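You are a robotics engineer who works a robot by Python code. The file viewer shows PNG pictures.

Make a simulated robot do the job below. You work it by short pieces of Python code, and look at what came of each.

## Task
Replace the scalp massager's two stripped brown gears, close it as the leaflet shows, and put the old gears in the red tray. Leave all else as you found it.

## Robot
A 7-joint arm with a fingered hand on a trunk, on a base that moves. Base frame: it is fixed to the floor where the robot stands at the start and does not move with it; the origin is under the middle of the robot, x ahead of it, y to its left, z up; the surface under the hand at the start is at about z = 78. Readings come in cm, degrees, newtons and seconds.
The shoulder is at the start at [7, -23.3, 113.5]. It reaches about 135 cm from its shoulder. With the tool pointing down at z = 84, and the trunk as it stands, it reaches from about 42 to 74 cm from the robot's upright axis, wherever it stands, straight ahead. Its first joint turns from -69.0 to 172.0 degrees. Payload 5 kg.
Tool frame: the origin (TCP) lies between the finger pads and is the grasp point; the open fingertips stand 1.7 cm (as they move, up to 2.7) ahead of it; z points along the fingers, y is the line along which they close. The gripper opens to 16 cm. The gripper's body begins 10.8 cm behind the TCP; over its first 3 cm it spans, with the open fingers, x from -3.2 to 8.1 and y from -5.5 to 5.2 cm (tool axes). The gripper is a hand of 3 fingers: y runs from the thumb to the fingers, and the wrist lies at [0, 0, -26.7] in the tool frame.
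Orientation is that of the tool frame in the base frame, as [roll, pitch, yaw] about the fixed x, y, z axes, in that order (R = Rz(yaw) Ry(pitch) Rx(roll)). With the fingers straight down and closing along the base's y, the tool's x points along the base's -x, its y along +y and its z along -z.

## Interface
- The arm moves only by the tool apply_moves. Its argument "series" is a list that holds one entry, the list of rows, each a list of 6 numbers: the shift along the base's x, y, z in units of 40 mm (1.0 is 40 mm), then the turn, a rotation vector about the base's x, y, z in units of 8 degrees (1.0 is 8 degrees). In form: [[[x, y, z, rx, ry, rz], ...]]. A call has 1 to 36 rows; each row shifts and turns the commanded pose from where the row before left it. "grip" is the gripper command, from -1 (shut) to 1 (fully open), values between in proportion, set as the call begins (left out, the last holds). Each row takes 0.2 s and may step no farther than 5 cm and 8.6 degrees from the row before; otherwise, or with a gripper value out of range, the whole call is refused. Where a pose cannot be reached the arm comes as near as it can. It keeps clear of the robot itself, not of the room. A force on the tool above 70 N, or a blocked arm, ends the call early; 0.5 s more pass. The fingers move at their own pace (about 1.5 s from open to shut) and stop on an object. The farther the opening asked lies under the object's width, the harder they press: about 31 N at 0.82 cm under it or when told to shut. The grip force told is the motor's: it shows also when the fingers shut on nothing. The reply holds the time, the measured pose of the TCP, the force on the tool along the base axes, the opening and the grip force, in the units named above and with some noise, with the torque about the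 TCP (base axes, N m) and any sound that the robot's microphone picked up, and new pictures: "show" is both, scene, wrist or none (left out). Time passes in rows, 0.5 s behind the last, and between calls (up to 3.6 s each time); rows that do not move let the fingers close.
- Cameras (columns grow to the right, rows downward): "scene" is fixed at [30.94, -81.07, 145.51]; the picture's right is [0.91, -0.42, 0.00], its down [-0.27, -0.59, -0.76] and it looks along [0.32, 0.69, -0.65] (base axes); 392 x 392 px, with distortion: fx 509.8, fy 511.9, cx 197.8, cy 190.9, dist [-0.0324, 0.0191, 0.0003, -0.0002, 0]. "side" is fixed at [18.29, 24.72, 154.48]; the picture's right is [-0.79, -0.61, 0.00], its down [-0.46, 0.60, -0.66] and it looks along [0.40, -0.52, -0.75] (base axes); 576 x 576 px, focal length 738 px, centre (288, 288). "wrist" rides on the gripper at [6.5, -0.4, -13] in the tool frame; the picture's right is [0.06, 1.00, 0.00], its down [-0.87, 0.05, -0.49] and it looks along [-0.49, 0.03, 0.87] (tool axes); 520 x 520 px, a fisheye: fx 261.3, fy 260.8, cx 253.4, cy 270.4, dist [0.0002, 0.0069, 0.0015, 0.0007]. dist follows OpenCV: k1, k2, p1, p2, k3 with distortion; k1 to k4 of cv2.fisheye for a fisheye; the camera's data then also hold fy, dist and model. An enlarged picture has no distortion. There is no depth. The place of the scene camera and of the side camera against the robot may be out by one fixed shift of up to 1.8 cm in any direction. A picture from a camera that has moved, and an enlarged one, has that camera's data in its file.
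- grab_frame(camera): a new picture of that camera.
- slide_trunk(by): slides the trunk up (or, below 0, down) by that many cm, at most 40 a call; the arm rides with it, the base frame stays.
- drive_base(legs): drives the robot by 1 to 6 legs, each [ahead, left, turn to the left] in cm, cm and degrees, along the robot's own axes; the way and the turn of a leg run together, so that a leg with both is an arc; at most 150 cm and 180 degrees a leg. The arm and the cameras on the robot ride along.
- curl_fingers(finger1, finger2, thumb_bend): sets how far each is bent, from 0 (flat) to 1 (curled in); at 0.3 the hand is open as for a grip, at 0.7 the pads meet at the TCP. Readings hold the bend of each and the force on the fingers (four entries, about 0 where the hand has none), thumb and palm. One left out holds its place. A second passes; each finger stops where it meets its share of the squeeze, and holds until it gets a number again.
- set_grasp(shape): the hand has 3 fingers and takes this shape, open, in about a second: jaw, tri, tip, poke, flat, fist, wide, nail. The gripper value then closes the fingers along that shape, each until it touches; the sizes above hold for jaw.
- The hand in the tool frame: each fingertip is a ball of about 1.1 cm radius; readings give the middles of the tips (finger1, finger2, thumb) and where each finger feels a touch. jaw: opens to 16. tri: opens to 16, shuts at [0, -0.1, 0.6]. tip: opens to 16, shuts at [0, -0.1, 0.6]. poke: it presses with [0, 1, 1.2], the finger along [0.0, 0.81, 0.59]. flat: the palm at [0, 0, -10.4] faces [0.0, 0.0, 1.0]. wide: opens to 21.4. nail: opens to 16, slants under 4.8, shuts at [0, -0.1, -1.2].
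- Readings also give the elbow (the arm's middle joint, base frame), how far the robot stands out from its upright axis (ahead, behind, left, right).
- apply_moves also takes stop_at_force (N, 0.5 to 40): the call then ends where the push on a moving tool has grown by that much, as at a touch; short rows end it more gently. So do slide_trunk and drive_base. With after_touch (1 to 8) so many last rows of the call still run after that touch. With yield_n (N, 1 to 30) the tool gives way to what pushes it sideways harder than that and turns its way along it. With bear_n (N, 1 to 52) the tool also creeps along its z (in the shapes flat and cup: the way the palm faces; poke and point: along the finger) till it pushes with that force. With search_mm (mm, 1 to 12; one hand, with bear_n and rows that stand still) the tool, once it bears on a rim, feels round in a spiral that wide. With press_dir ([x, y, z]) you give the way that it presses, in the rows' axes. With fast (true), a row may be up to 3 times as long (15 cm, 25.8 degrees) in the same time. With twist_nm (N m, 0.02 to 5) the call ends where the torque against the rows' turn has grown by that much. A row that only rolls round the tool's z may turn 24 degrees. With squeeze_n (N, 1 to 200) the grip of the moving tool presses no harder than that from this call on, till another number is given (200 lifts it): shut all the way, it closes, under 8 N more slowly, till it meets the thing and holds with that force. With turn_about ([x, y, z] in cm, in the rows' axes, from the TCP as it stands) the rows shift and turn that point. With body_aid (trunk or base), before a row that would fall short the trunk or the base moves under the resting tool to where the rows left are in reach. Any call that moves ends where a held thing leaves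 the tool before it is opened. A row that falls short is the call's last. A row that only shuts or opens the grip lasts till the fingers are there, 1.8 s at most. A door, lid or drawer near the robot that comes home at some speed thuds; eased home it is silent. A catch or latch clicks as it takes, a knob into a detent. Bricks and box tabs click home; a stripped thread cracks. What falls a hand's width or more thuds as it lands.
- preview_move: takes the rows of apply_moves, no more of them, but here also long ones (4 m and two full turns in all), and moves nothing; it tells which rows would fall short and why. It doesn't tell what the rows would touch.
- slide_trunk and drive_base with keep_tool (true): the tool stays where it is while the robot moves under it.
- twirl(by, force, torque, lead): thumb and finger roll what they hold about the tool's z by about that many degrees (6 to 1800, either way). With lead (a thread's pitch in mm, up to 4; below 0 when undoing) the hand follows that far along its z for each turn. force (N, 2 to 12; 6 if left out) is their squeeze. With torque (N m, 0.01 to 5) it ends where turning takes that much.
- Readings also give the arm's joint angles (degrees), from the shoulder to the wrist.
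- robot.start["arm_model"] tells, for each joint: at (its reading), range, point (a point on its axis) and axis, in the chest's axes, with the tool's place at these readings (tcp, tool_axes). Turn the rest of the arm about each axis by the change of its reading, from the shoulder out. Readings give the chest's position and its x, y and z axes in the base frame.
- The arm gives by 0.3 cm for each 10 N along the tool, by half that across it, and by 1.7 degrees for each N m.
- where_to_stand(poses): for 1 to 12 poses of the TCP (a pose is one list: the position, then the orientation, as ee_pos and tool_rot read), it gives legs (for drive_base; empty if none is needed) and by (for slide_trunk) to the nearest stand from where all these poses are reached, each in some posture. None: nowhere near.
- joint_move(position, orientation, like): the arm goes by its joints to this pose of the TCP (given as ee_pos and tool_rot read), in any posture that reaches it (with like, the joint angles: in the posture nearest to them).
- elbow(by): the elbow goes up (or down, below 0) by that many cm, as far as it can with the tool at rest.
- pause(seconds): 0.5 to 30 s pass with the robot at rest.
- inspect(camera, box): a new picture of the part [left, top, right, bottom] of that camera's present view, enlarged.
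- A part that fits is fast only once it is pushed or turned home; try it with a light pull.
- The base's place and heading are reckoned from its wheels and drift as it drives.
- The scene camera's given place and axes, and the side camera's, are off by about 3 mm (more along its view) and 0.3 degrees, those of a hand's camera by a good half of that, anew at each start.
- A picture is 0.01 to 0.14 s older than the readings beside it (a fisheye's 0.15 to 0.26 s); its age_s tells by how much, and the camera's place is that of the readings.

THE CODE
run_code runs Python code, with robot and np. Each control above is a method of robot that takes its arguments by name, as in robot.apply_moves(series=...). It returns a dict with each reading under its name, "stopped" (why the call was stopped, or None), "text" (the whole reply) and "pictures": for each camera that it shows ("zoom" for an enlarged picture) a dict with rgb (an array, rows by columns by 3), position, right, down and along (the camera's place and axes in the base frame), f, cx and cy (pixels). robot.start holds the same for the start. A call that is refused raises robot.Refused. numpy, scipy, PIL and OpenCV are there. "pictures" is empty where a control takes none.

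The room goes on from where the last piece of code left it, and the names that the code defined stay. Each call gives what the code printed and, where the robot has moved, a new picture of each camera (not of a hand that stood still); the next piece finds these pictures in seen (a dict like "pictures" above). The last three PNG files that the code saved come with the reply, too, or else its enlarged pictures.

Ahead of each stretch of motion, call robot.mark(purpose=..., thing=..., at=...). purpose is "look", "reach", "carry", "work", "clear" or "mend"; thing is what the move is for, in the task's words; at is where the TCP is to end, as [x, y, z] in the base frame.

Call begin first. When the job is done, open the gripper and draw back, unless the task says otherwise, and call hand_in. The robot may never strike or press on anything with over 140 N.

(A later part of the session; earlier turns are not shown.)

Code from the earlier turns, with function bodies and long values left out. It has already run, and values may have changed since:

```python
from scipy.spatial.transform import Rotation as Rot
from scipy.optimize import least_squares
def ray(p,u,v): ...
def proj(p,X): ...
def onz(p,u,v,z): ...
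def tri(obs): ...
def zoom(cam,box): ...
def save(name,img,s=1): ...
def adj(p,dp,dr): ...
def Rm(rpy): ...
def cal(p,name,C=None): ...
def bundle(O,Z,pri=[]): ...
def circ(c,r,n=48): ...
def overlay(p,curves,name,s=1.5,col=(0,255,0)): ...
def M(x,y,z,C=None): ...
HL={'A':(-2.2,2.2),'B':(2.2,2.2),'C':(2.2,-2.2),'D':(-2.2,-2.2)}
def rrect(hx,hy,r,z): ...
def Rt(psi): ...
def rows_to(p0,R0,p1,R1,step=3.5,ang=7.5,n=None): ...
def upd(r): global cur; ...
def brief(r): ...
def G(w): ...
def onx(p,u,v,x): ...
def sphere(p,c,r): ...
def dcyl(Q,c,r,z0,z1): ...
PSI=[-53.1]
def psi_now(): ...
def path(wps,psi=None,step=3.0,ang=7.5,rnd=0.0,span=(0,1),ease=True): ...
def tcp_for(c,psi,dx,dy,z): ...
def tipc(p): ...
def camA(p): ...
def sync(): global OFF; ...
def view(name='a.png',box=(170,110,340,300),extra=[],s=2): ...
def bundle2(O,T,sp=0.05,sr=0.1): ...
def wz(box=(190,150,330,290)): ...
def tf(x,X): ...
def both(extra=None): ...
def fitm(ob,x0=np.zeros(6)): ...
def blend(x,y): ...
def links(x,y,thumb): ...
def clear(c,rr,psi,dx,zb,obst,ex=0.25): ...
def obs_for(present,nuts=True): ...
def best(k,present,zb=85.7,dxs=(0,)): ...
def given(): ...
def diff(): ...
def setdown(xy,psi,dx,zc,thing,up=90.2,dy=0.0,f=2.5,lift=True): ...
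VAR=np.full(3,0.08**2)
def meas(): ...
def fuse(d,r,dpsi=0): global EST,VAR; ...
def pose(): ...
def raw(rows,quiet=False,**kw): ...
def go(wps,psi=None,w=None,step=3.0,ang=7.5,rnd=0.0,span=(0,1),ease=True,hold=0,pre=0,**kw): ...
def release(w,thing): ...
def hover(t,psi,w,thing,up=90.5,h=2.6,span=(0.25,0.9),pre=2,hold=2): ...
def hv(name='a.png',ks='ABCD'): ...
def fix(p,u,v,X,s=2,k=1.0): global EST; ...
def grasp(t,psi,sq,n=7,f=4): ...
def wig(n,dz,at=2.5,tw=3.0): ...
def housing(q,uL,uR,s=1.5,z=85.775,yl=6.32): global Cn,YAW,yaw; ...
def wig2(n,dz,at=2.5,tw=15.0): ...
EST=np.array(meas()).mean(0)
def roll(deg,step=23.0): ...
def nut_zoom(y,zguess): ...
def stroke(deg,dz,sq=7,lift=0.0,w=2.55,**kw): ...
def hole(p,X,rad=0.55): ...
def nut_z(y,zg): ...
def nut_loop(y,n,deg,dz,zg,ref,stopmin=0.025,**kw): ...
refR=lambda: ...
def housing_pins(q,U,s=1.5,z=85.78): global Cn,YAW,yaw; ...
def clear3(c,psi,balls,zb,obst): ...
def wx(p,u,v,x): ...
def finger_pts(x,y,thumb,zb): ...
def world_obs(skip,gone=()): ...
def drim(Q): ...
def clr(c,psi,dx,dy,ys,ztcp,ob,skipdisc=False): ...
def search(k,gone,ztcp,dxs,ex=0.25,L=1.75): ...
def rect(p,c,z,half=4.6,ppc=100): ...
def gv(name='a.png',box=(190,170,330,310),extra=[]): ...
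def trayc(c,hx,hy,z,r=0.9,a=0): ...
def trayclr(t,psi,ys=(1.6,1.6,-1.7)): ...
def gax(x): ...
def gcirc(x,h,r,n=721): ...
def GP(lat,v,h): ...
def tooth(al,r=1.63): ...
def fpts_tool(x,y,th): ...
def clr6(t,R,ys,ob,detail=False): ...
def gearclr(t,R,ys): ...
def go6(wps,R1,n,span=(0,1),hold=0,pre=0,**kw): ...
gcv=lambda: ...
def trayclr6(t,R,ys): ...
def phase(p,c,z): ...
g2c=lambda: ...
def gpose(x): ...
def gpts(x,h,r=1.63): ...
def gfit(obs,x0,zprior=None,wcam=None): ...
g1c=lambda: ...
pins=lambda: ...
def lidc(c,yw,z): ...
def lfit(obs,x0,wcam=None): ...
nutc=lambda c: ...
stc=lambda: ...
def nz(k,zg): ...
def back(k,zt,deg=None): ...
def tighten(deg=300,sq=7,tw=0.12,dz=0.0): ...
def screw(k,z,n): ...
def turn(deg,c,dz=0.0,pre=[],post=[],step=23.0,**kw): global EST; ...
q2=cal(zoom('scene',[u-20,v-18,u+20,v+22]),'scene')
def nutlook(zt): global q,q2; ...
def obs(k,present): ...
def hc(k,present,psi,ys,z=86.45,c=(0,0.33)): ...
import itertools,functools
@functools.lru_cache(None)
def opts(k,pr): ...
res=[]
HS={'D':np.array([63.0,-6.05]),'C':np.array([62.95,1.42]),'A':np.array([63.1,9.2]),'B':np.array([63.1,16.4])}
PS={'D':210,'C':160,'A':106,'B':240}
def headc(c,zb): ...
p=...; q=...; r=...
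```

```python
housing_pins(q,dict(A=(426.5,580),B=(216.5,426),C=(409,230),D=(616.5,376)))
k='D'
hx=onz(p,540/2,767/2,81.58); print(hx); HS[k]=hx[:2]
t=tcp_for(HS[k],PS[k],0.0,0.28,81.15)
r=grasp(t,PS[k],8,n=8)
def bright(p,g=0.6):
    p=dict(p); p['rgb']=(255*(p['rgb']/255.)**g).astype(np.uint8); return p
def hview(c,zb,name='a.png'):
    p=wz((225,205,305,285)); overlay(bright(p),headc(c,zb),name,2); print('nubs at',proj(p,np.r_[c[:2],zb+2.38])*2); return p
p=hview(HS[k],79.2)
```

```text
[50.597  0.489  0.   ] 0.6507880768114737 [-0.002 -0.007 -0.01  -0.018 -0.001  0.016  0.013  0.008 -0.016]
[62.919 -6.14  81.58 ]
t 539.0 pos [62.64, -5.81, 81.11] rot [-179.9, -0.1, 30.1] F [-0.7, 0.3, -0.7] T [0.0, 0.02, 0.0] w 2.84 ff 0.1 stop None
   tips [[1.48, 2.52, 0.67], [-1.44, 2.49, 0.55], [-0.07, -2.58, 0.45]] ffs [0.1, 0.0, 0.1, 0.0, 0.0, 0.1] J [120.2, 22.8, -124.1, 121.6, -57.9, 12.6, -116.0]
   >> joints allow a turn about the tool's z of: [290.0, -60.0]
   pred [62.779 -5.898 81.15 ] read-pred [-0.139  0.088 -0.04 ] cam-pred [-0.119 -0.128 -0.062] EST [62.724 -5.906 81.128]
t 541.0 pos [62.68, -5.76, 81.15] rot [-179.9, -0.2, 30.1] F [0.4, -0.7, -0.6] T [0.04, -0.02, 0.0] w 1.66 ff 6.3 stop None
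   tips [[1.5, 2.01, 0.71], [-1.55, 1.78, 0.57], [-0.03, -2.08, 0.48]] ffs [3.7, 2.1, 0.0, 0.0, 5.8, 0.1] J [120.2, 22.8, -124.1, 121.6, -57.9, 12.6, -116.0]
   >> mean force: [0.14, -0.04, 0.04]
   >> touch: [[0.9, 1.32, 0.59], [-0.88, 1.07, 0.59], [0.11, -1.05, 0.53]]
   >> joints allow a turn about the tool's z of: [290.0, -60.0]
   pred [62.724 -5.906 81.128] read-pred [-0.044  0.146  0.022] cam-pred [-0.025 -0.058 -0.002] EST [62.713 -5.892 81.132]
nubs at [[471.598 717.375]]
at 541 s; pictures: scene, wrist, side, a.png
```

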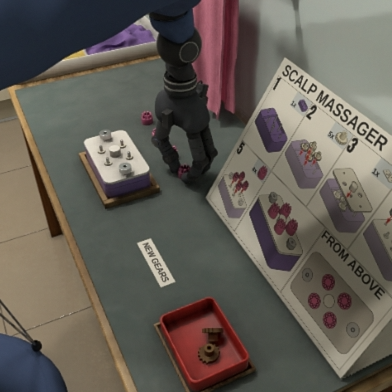

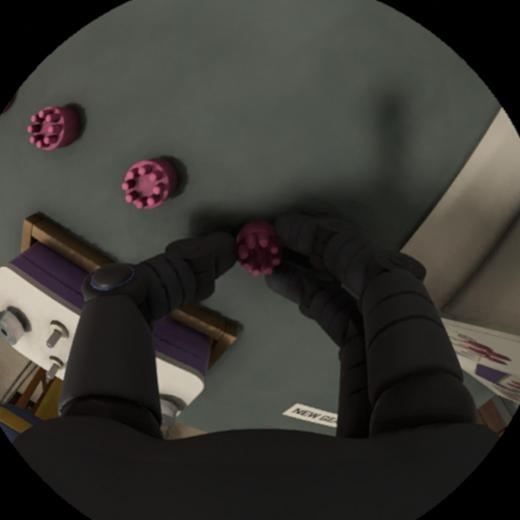

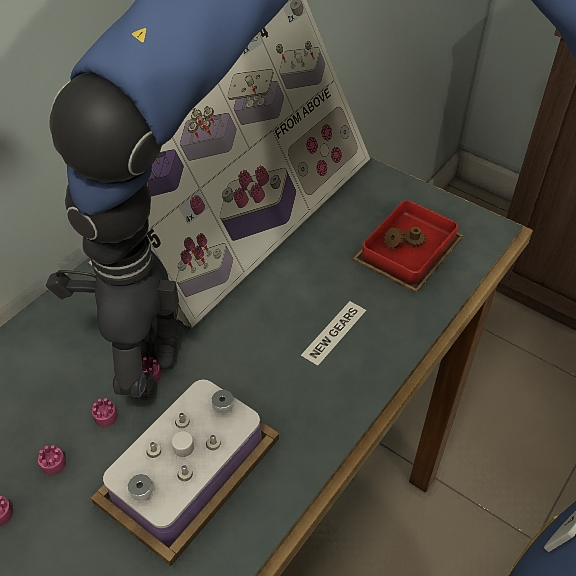

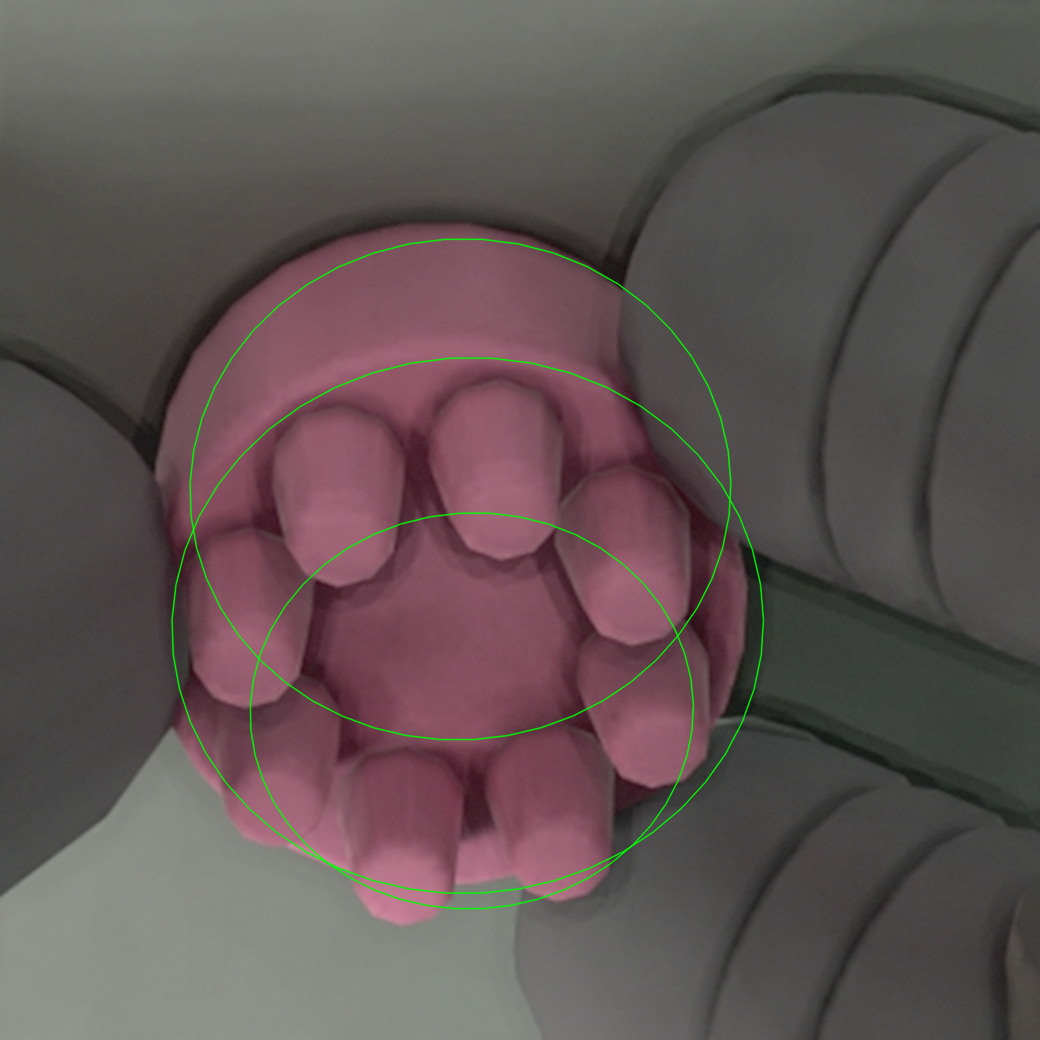

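```python
def inhand(p,u,v,zn):
    X=onz(p,u/2,v/2,zn); c=p['R'].inv().apply(X-p['ee']); print('in hand',c); return c
HC=inhand(p,452.6,703.5,81.58); HB=EST[2]-79.2
def carry(k,up=89.4,gap=0.45):
    t=tcp_for(M(*HL[k],0),PS[k],HC[0],HC[1],85.78+gap+HB)
    robot.mark(purpose='carry',thing='massage head',at=[float(t[0]),float(t[1]),float(84.62+HB)])
    return go([[EST[0],EST[1],up],[t[0],t[1],up],t],PS[k],step=2.2,rnd=1.6,hold=2,span=(0.25,0.9))
def look3(k):
    global p,q,q2
    X=M(*HL[k],0); zb=EST[2]-HB
    p=wz((170,130,340,300)); overlay(bright(p,0.75),headc(X,zb)+[circ(M(*HL[j],85.78),0.27) for j in HL if j!=k]+[circ(M(0,0,85.85),1.08),circ(M(0,-6.33,85.775),1.2),circ(M(0,6.33,85.775),1.2)],'a.png',2)
    Xn=np.r_[X[:2],zb+1.0]
    u,v=proj(cal(robot.grab_frame(camera='side')['pictures']['side'],'side'),Xn)[0]
    q=cal(zoom('side',[u-32,v-32,u+32,v+32]),'side'); overlay(bright(q,0.75),headc(X,zb),'b.png',1.5)
    u,v=proj(cal(robot.grab_frame(camera='scene')['pictures']['scene'],'scene'),Xn)[0]
    q2=cal(zoom('scene',[u-20,v-20,u+20,v+20]),'scene'); overlay(bright(q2,0.75),headc(X,zb)+[circ(np.r_[X[:2],85.78],0.27)],'c.png',2)
    Xn[2]=zb+2.38; print('nub centre expected',proj(p,Xn)*2,proj(q,Xn)*1.5,proj(q2,Xn)*2)
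r=carry('D'); look3('D')
```

```text
in hand [ 0.116  0.231 -0.448]
t 544.0 pos [48.04, -1.64, 88.09] rot [179.8, 0.0, 30.1] F [0.2, -0.4, -0.3] T [-0.03, -0.01, -0.01] w 1.66 ff 5.8 stop None
   tips [[1.5, 2.01, 0.71], [-1.55, 1.78, 0.57], [-0.03, -2.08, 0.48]] ffs [3.9, 2.2, 0.0, 0.1, 5.9, 0.1] J [126.9, 19.7, -114.5, 137.2, -58.0, 15.9, -95.7]
   >> mean force: [-0.25, 0.27, -0.22]
   >> touch: [[0.94, 1.47, 0.76], [-0.84, 1.12, 0.54], [0.04, -1.14, 0.53]]
   >> joints allow a turn about the tool's z of: [270.0, -70.0]
   pred [48.206 -1.593 88.162] read-pred [-0.166 -0.047 -0.072] cam-pred [-0.092 -0.334 -0.12 ] EST [48.132 -1.702 88.107]
nub centre expected [[540.613 794.663]] [[425.178 347.568]] [[386.152 288.591]]
at 544 s; pictures: scene, wrist, side, a.png, b.png, c.png
```

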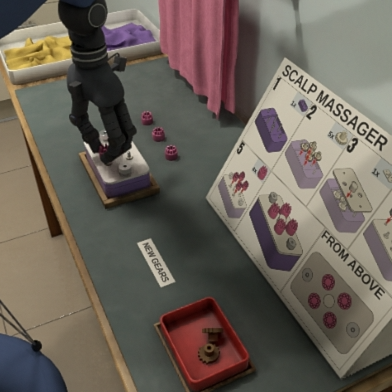

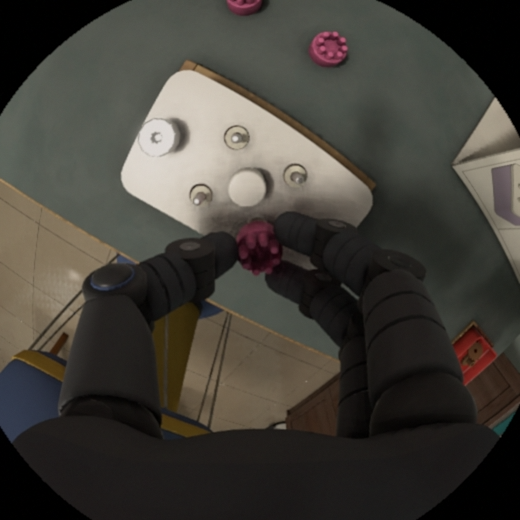

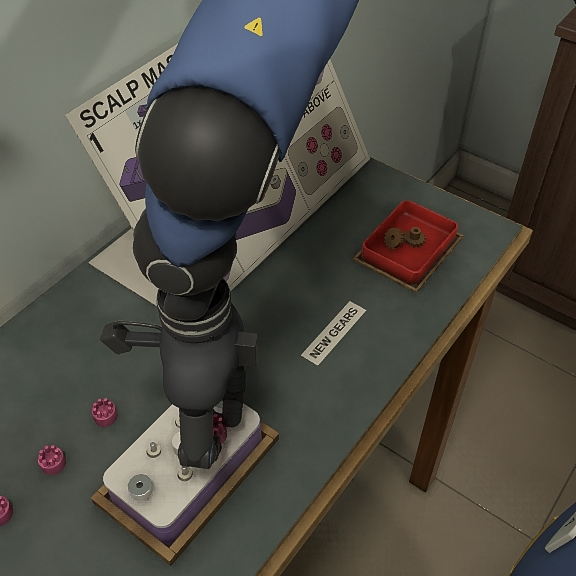

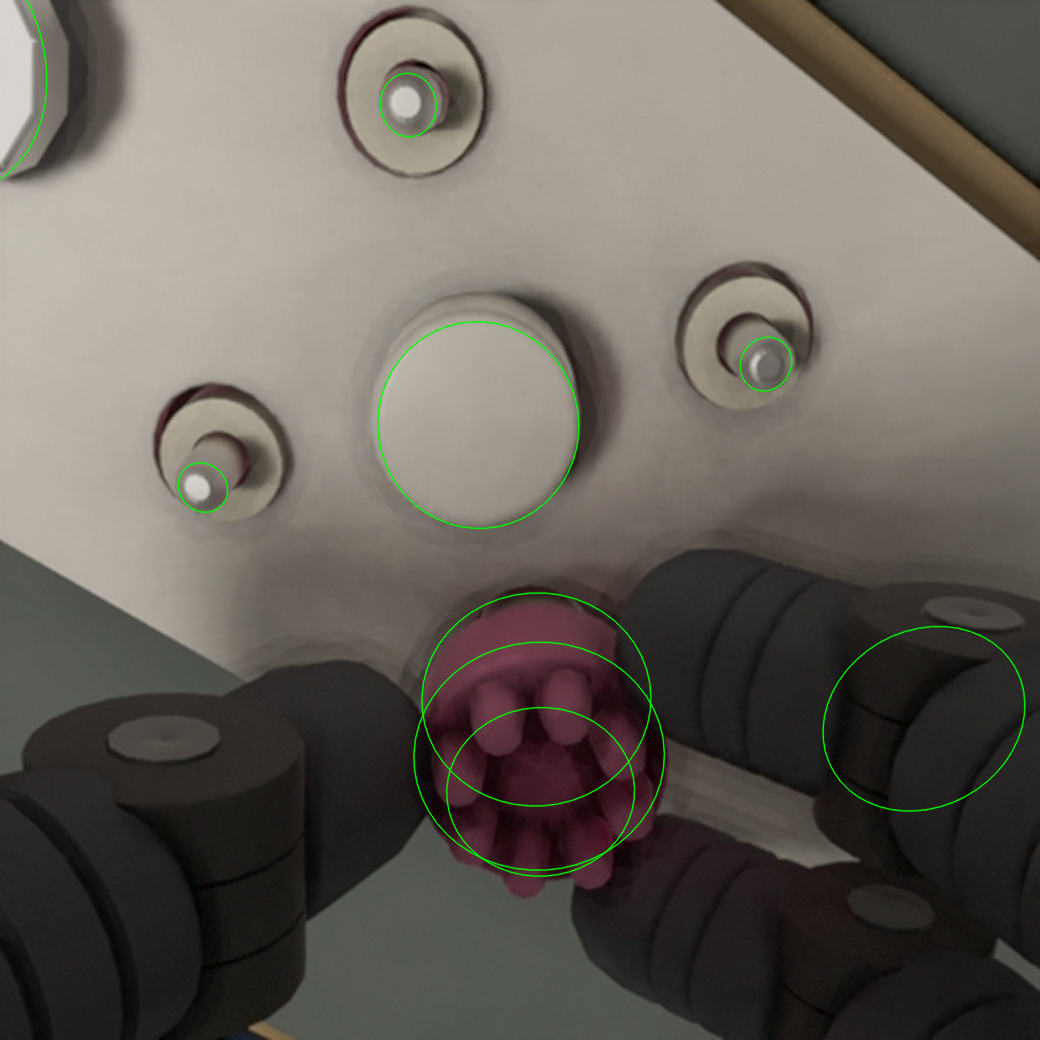

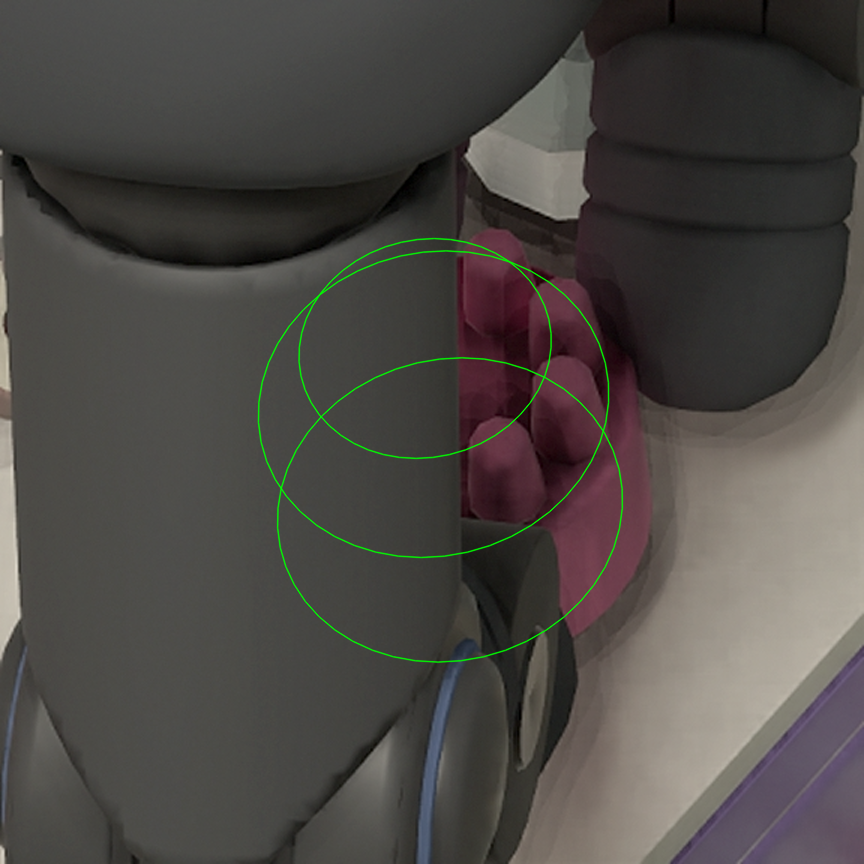

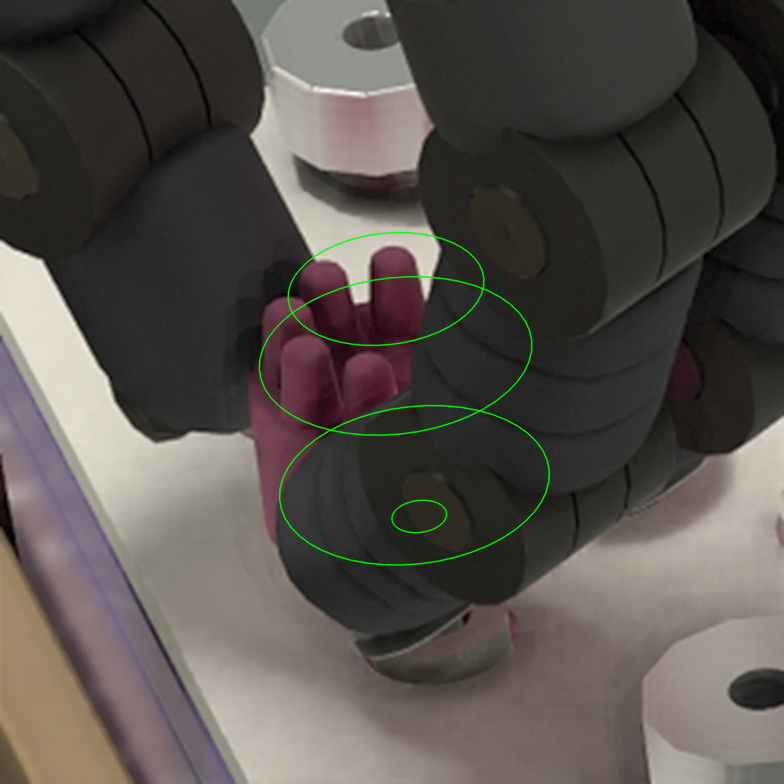

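```python
def fitnubs(obs_,X0,r0=0.91,fixr=True,fixz=False):
    best=None
    for ph in np.arange(0,45,7.5):
        def f(x):
            a=np.radians(x[3]+45*np.arange(8)); N=x[:3]+x[4]*np.stack([np.cos(a),np.sin(a),0*a],1); out=[]
            for (pp,s,U) in obs_:
                Pj=proj(pp,N)*s; sc=pp['f']*s/np.linalg.norm(x[:3]-pp['position'])
                for u in U:
                    d=Pj-u; out+=list(d[np.argmin((d**2).sum(1))]/sc)
            return np.r_[out,(x[4]-r0)*(3 if fixr else 0.01),(x[2]-X0[2])*(3 if fixz else 0.01)]
        s_=least_squares(f,[*X0,ph,r0])
        if best is None or s_.cost<best.cost: best=s_
    print('fit',best.x,'rms',np.sqrt(2*best.cost/len(best.fun)).round(3)); return best.x[:3]
def fixcam(p,U,s=2):
    # U: list of (X,(u,v)); returns p with position and yaw refined
    def mk(x):
        pp=dict(p); Rz=Rot.from_euler('z',x[3]); 
        pp['position']=p['ee']+x[:3]+Rz.apply(p['position']-p['ee'])
        for a in('right','down','along'): pp[a]=Rz.apply(p[a])
        return pp
    def f(x):
        pp=mk(x); return np.r_[np.concatenate([proj(pp,X)[0]*s-u for X,u in U]),x[2]/0.07,x[3]/0.005]
    s_=least_squares(f,np.zeros(4)); print('cam shift',s_.x,'res',s_.fun.round(1)); return mk(s_.x),s_.x
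P=lambda k:M(*HL[k],85.78)
X0=np.r_[P('D')[:2],EST[2]-HB+2.38]
Xa=fitnubs([(q,1.5,[(495,255),(561,303),(562,383),(499,443)]),(q2,2,[(395,260),(325,273),(287,310),(307,350),(368,367)])],X0,fixr=False); print(Xa-X0)
pp,sh=fixcam(p,[(P('A'),(197,488)),(P('B'),(405,102)),(P('C'),(766,366))])
WN=[(498,738),(567,728),(624,762),(633,823),(592,872),(525,880),(472,847),(459,790)]
Xb=fitnubs([(pp,2,WN)],X0+[0,0,sh[2]],fixr=False,fixz=True); print(Xb-X0)
```

```text
fit [48.306 -1.889 88.413 19.842  0.9  ] rms 0.01
[-0.116 -0.153 -0.142]
cam shift [ 0.006 -0.046 -0.136  0.003] res [ 0.2 -0.1  0.4  0.6 -0.6 -0.6 -1.9  0.7]
fit [48.352 -1.903 88.42  21.28   0.902] rms 0.009
[-0.071 -0.167 -0.136]
at 544 s; pictures: none, as the robot has not moved
```

```python
EST=EST+sh[:3]; VAR[:]=0.03**2
d=-((Xa+Xb)/2-X0)*0.9
z0=EST[2]
r=raw([[d[0]/4,d[1]/4,0,0,0,0],[0]*6]+[[0,0,-0.17/4,0,0,0]]*8+[[0]*6],stop_at_force=3)
print('bottom',EST[2]-HB, r['text'][-300:])
look3('D')
```

```text
t 546.3 pos [48.44, -1.41, 87.43] rot [179.8, 0.1, 30.1] F [0.1, -1.3, -0.5] T [-0.02, 0.03, -0.01] w 1.5 ff 7.8 stop stopped in row 9: the force on the tool changed by as much as was asked; the commanded pose now lies on the row's line, as far along as the tool got
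   tips [[1.5, 2.01, 0.71], [-1.54, 1.82, 0.48], [-0.03, -2.08, 0.48]] ffs [5.0, 4.4, 0.1, 0.0, 7.3, 0.1] J [126.1, 19.2, -114.7, 136.8, -58.1, 15.2, -95.8]
   >> touch: [[1.0, 1.38, 0.73], [-1.02, 1.12, 0.55], [0.11, -0.93, 0.42]]
   >> joints allow a turn about the tool's z of: [270.0, -70.0]
   >> stopped in row 9: the force on the tool changed by as much as was asked; the commanded pose now lies on the row's line, as far along as the tool got
   pred [48.222 -1.604 86.611] read-pred [0.218 0.194 0.819] cam-pred [ 0.123 -0.004  0.872] EST [48.261 -1.582 87.453]
bottom 85.52081962003922 stands out: [61.5, 28.0, 28.0, 48.6]
chest position: [0.45, -0.33, 113.6]
chest axes: [[1.0, 0.0, -0.0038], [0.0, 1.0, 0.0026], [0.0038, -0.0026, 1.0]]
stopped in row 9: the force on the tool changed by as much as was asked; the commanded pose now lies on the row's line, as far along as the tool got
nub centre expected [[543.188 810.083]] [[418.658 351.992]] [[394.075 284.661]]
at 546 s; pictures: scene, wrist, side, a.png, b.png, c.png
```

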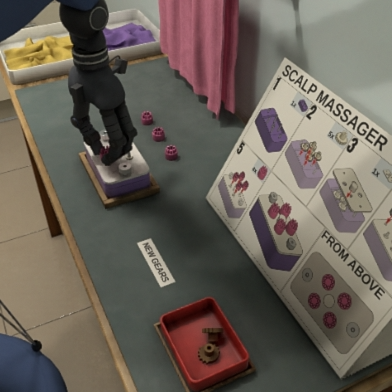

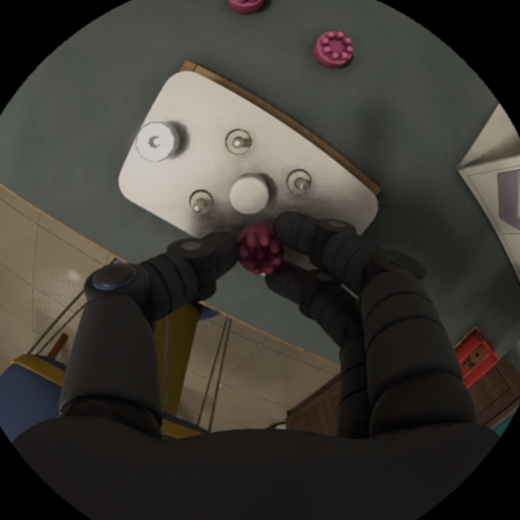

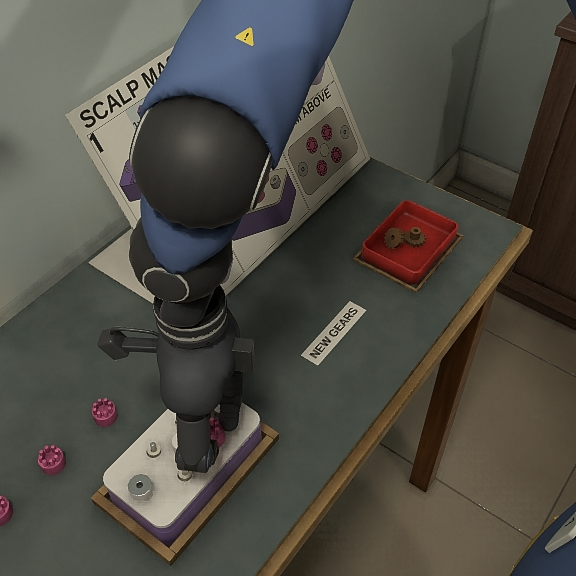

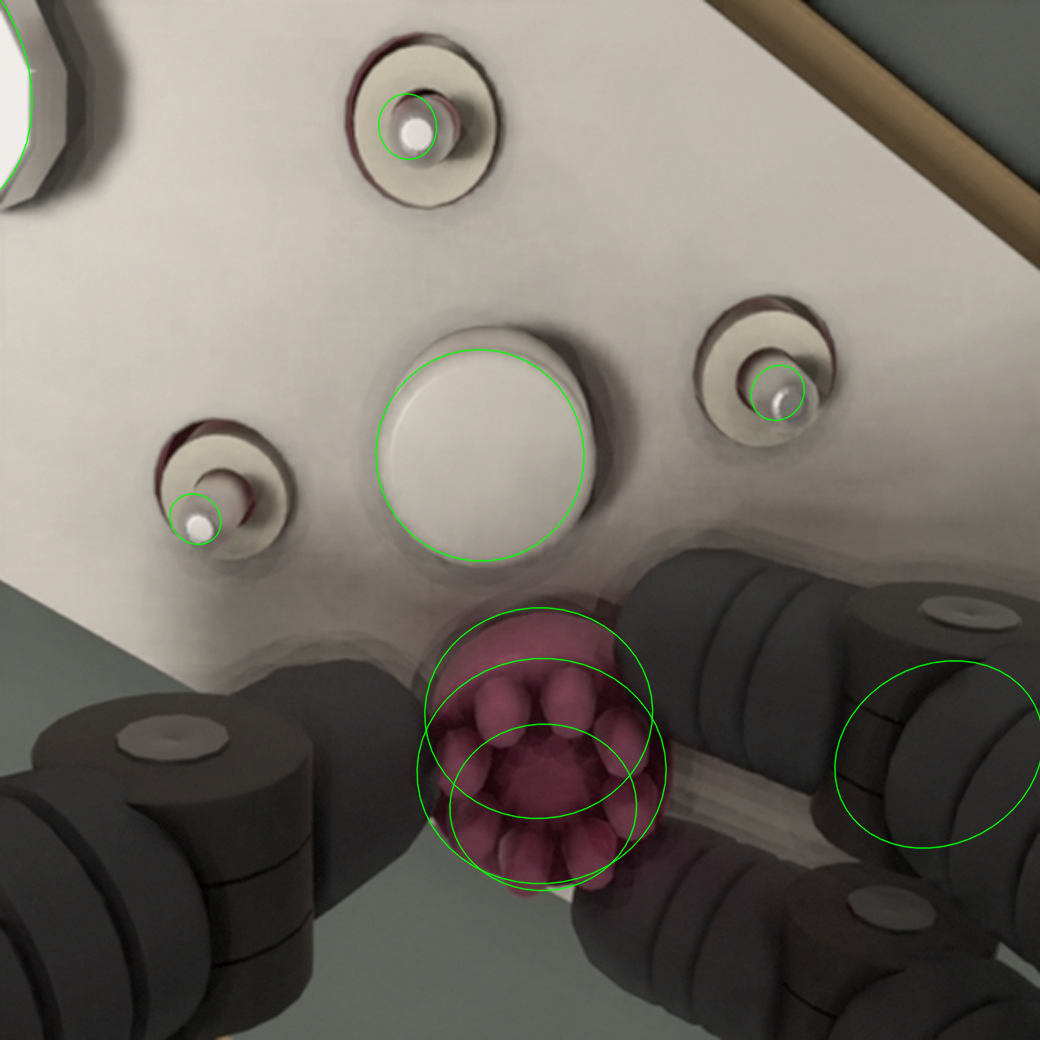

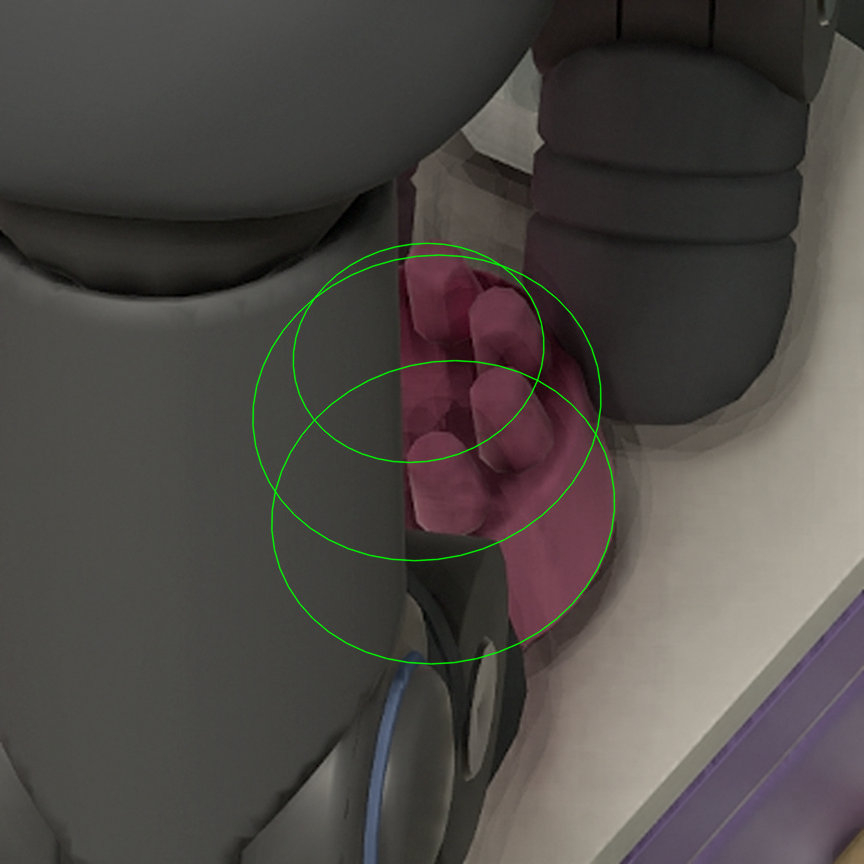

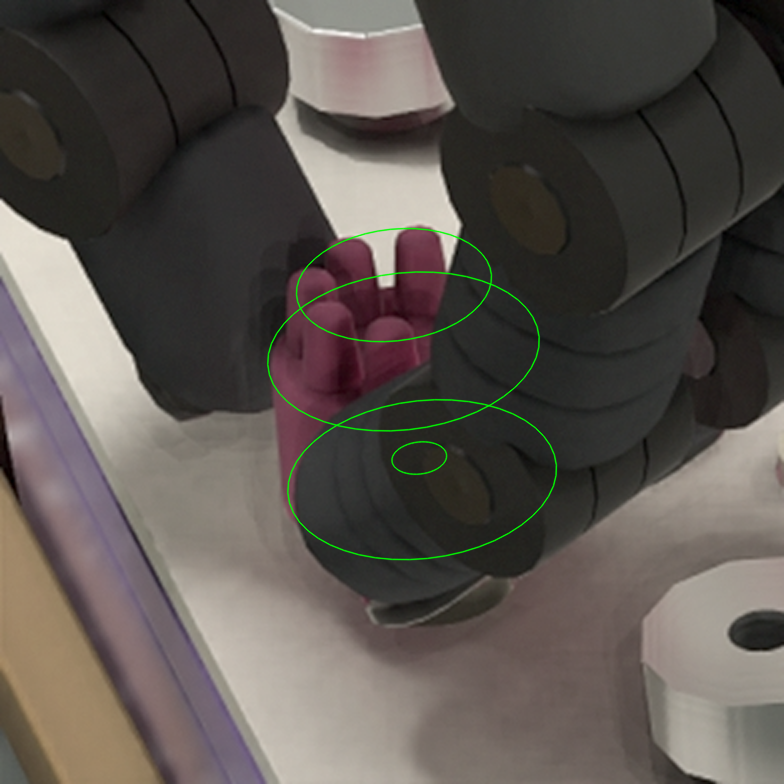

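```python
robot.mark(purpose='work',thing='massage head',at=[float(EST[0]),float(EST[1]),86.55])
r=raw([[-0.06/4,-0.06/4,0,0,0,0]]+[[0,0,-0.1/4,0,0,0]]*2+[[0]*6],grip=-1,squeeze_n=12,stop_at_force=6)
print(r['text'][-200:])
r=raw([[0]*6]*6,bear_n=10)
print(r['text'][-400:])
print('bottom',EST[2]-HB)
look3('D')
```

```text
t 547.4 pos [48.47, -1.43, 87.29] rot [179.8, 0.1, 30.1] F [-0.2, -0.1, 2.7] T [-0.06, -0.01, -0.01] w 1.53 ff 12.3 stop None
   tips [[1.48, 1.9, 0.73], [-1.57, 1.66, 0.59], [-0.05, -1.89, 0.5]] ffs [7.0, 6.4, 0.0, 0.0, 10.7, 0.1] J [126.0, 19.2, -114.8, 136.8, -58.1, 15.0, -95.7]
   >> touch: [[0.87, 1.41, 0.59], [-0.97, 1.09, 0.59], [0.1, -0.96, 0.54]]
   >> joints allow a turn about the tool's z of: [270.0, -70.0]
   pred [48.201 -1.642 87.253] read-pred [0.269 0.212 0.037] cam-pred [ 0.203  0.074 -0.029] EST [48.259 -1.608 87.255]
, 41.4]
robot x, y, heading: [-0.05, 0.41, -0.3]
stands out: [61.6, 28.0, 28.0, 48.5]
chest position: [0.44, -0.33, 113.6]
chest axes: [[1.0, 0.0, -0.0037], [0.0, 1.0, 0.0026], [0.0037, -0.0026, 1.0]]
t 549.1 pos [48.29, -1.44, 86.75] rot [179.8, 0.1, 30.1] F [-1.7, -2.4, 8.2] T [-0.05, 0.0, -0.03] w 1.53 ff 11.7 stop None
   tips [[1.46, 1.79, 0.61], [-1.48, 1.72, 0.64], [-0.05, -1.89, 0.5]] ffs [6.7, 8.5, 0.0, 0.0, 11.0, 0.1] J [125.5, 19.0, -115.0, 136.7, -58.2, 14.5, -95.8]
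   >> mean force: [-1.14, -2.31, 5.37]
   >> touch: [[0.97, 1.29, 0.43], [-1.03, 1.18, 0.47], [0.19, -1.0, 0.41]]
   >> joints allow a turn about the tool's z of: [270.0, -70.0]
   pred [48.259 -1.608 87.255] read-pred [ 0.031  0.168 -0.505] cam-pred [ 0.026  0.099 -0.441] EST [48.266 -1.575 86.784]
.0, 0.41]]
joint angles: [125.5, 19.0, -115.0, 136.7, -58.2, 14.5, -95.8]
elbow: [52.31, -38.27, 143.85]
joints allow a turn about the tool's z of: [270.0, -70.0]
trunk travel left (down, up): [-52.6, 41.4]
robot x, y, heading: [-0.05, 0.41, -0.3]
stands out: [61.8, 28.0, 28.0, 48.4]
chest position: [0.39, -0.34, 113.61]
chest axes: [[1.0, 0.0, -0.0034], [0.0, 1.0, 0.0028], [0.0034, -0.0028, 1.0]]
bottom 84.8522356834736
nub centre expected [[543.547 810.729]] [[425.696 343.293]] [[382.699 281.63 ]]
at 549 s; pictures: scene, wrist, side, a.png, b.png, c.png
```

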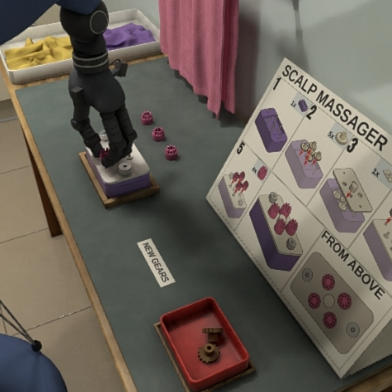

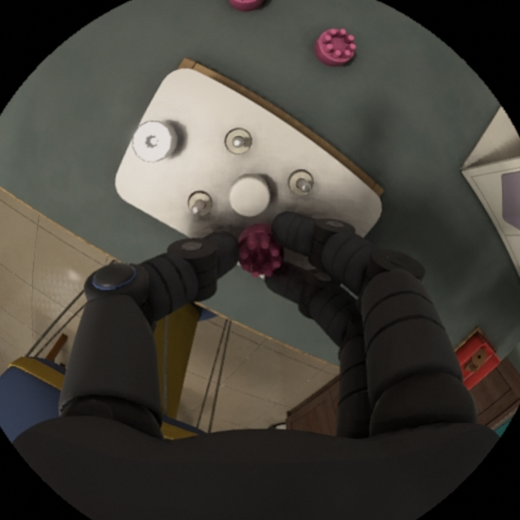

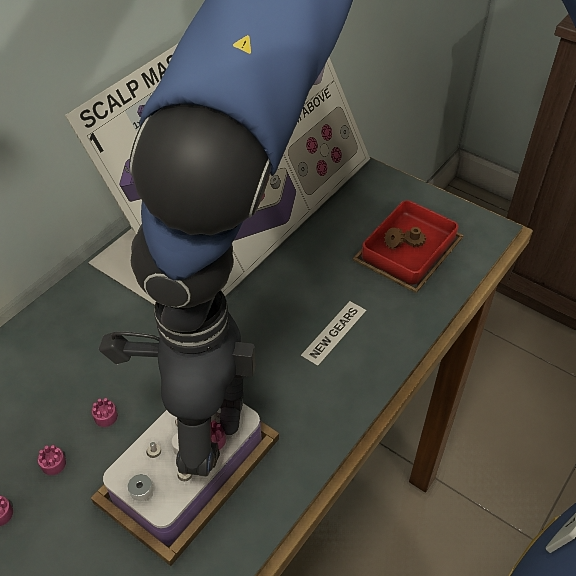

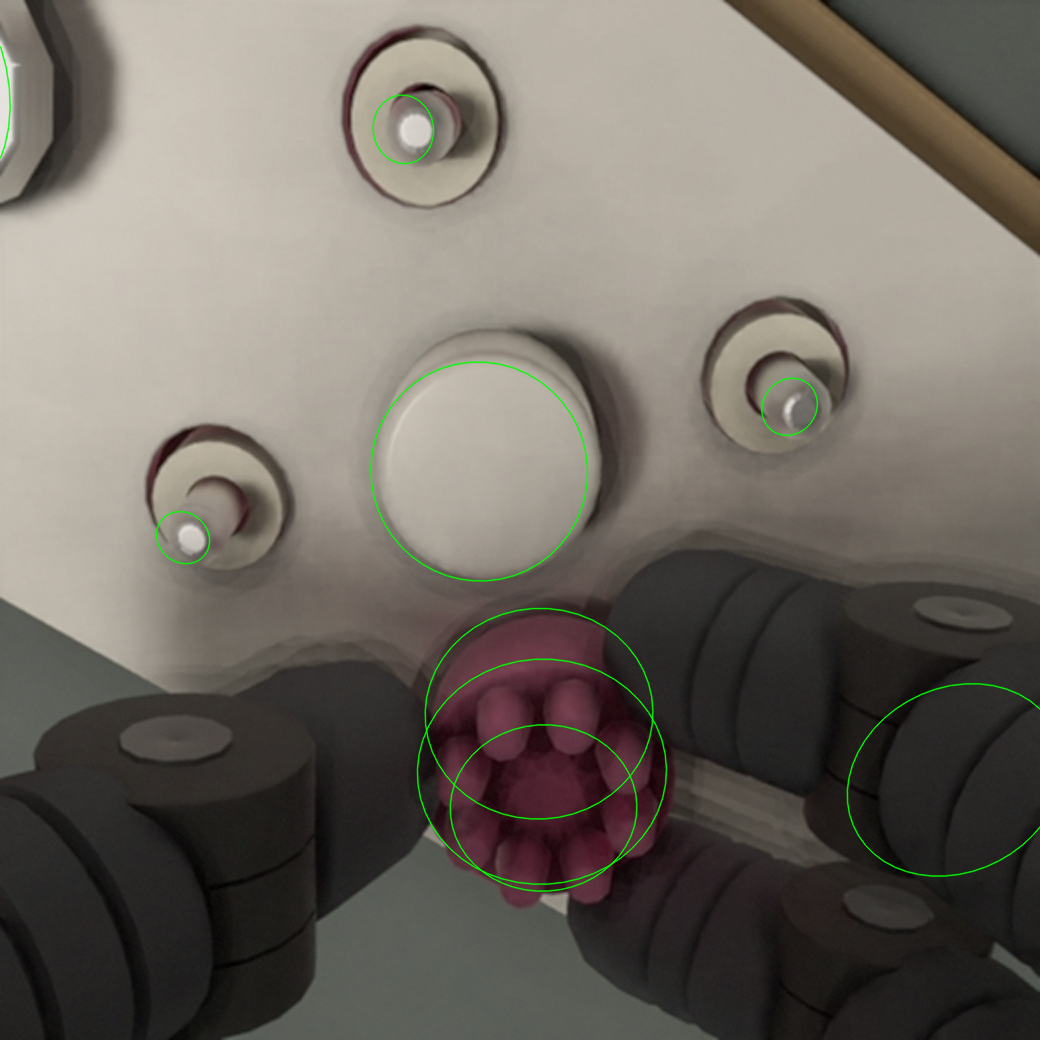

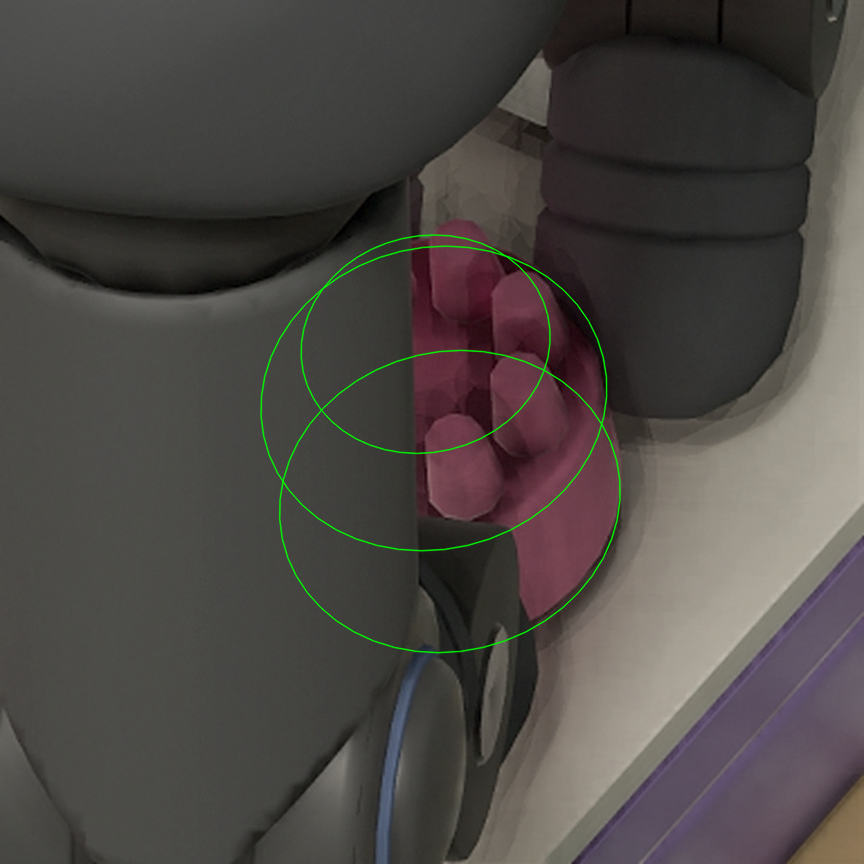

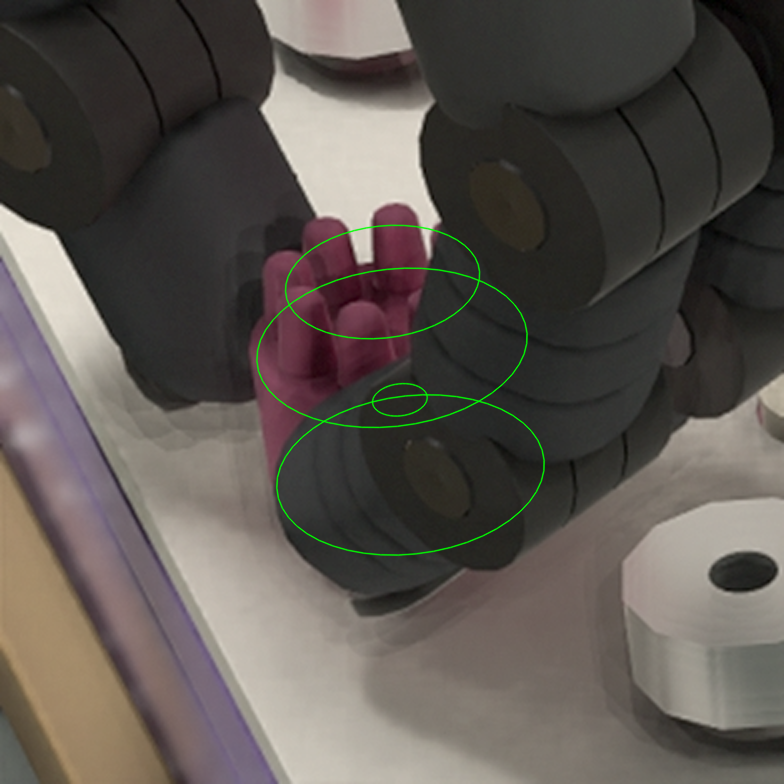

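```python
X0=np.r_[P('D')[:2],87.3]
Xa=fitnubs([(q,1.5,[(456,246),(520,296),(518,377),(455,439)]),(q2,2,[(396,217),(325,230),(286,264),(304,300),(363,315)])],X0); print(Xa-X0)
r=raw([[0]*6]*7,bear_n=14,grip=-1,squeeze_n=15)
print([l for l in r['text'].split('\n') if 'heard' in l or 'sound' in l])
print('bottom',EST[2]-HB)
look3('D')
```

```text
fit [48.446 -1.613 87.35  18.775  0.903] rms 0.023
[0.024 0.123 0.05 ]
t 550.6 pos [48.34, -1.42, 86.23] rot [179.8, 0.0, 30.1] F [-1.8, -2.7, 9.1] T [-0.05, -0.01, 0.0] w 1.65 ff 15.4 stop None
   tips [[1.46, 1.79, 0.61], [-1.5, 1.73, 0.55], [0.06, -1.86, 0.44]] ffs [8.2, 10.3, 0.0, 0.1, 14.0, 0.1] J [124.9, 18.9, -115.2, 136.8, -58.1, 13.7, -95.7]
   >> mean force: [-1.42, -2.15, 8.19]
   >> touch: [[0.98, 1.28, 0.5], [-1.06, 1.1, 0.54], [0.04, -0.95, 0.33]]
   >> joints allow a turn about the tool's z of: [270.0, -70.0]
   >> heard: snap
   pred [48.266 -1.575 86.784] read-pred [ 0.074  0.155 -0.554] cam-pred [-0.061  0.068 -0.532] EST [48.267 -1.548 86.244]
['heard: snap']
bottom 84.31186141129798
nub centre expected [[545.684 812.102]] [[431.316 352.471]] [[389.133 286.864]]
at 551 s; pictures: scene, wrist, side, a.png, b.png, c.png
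```

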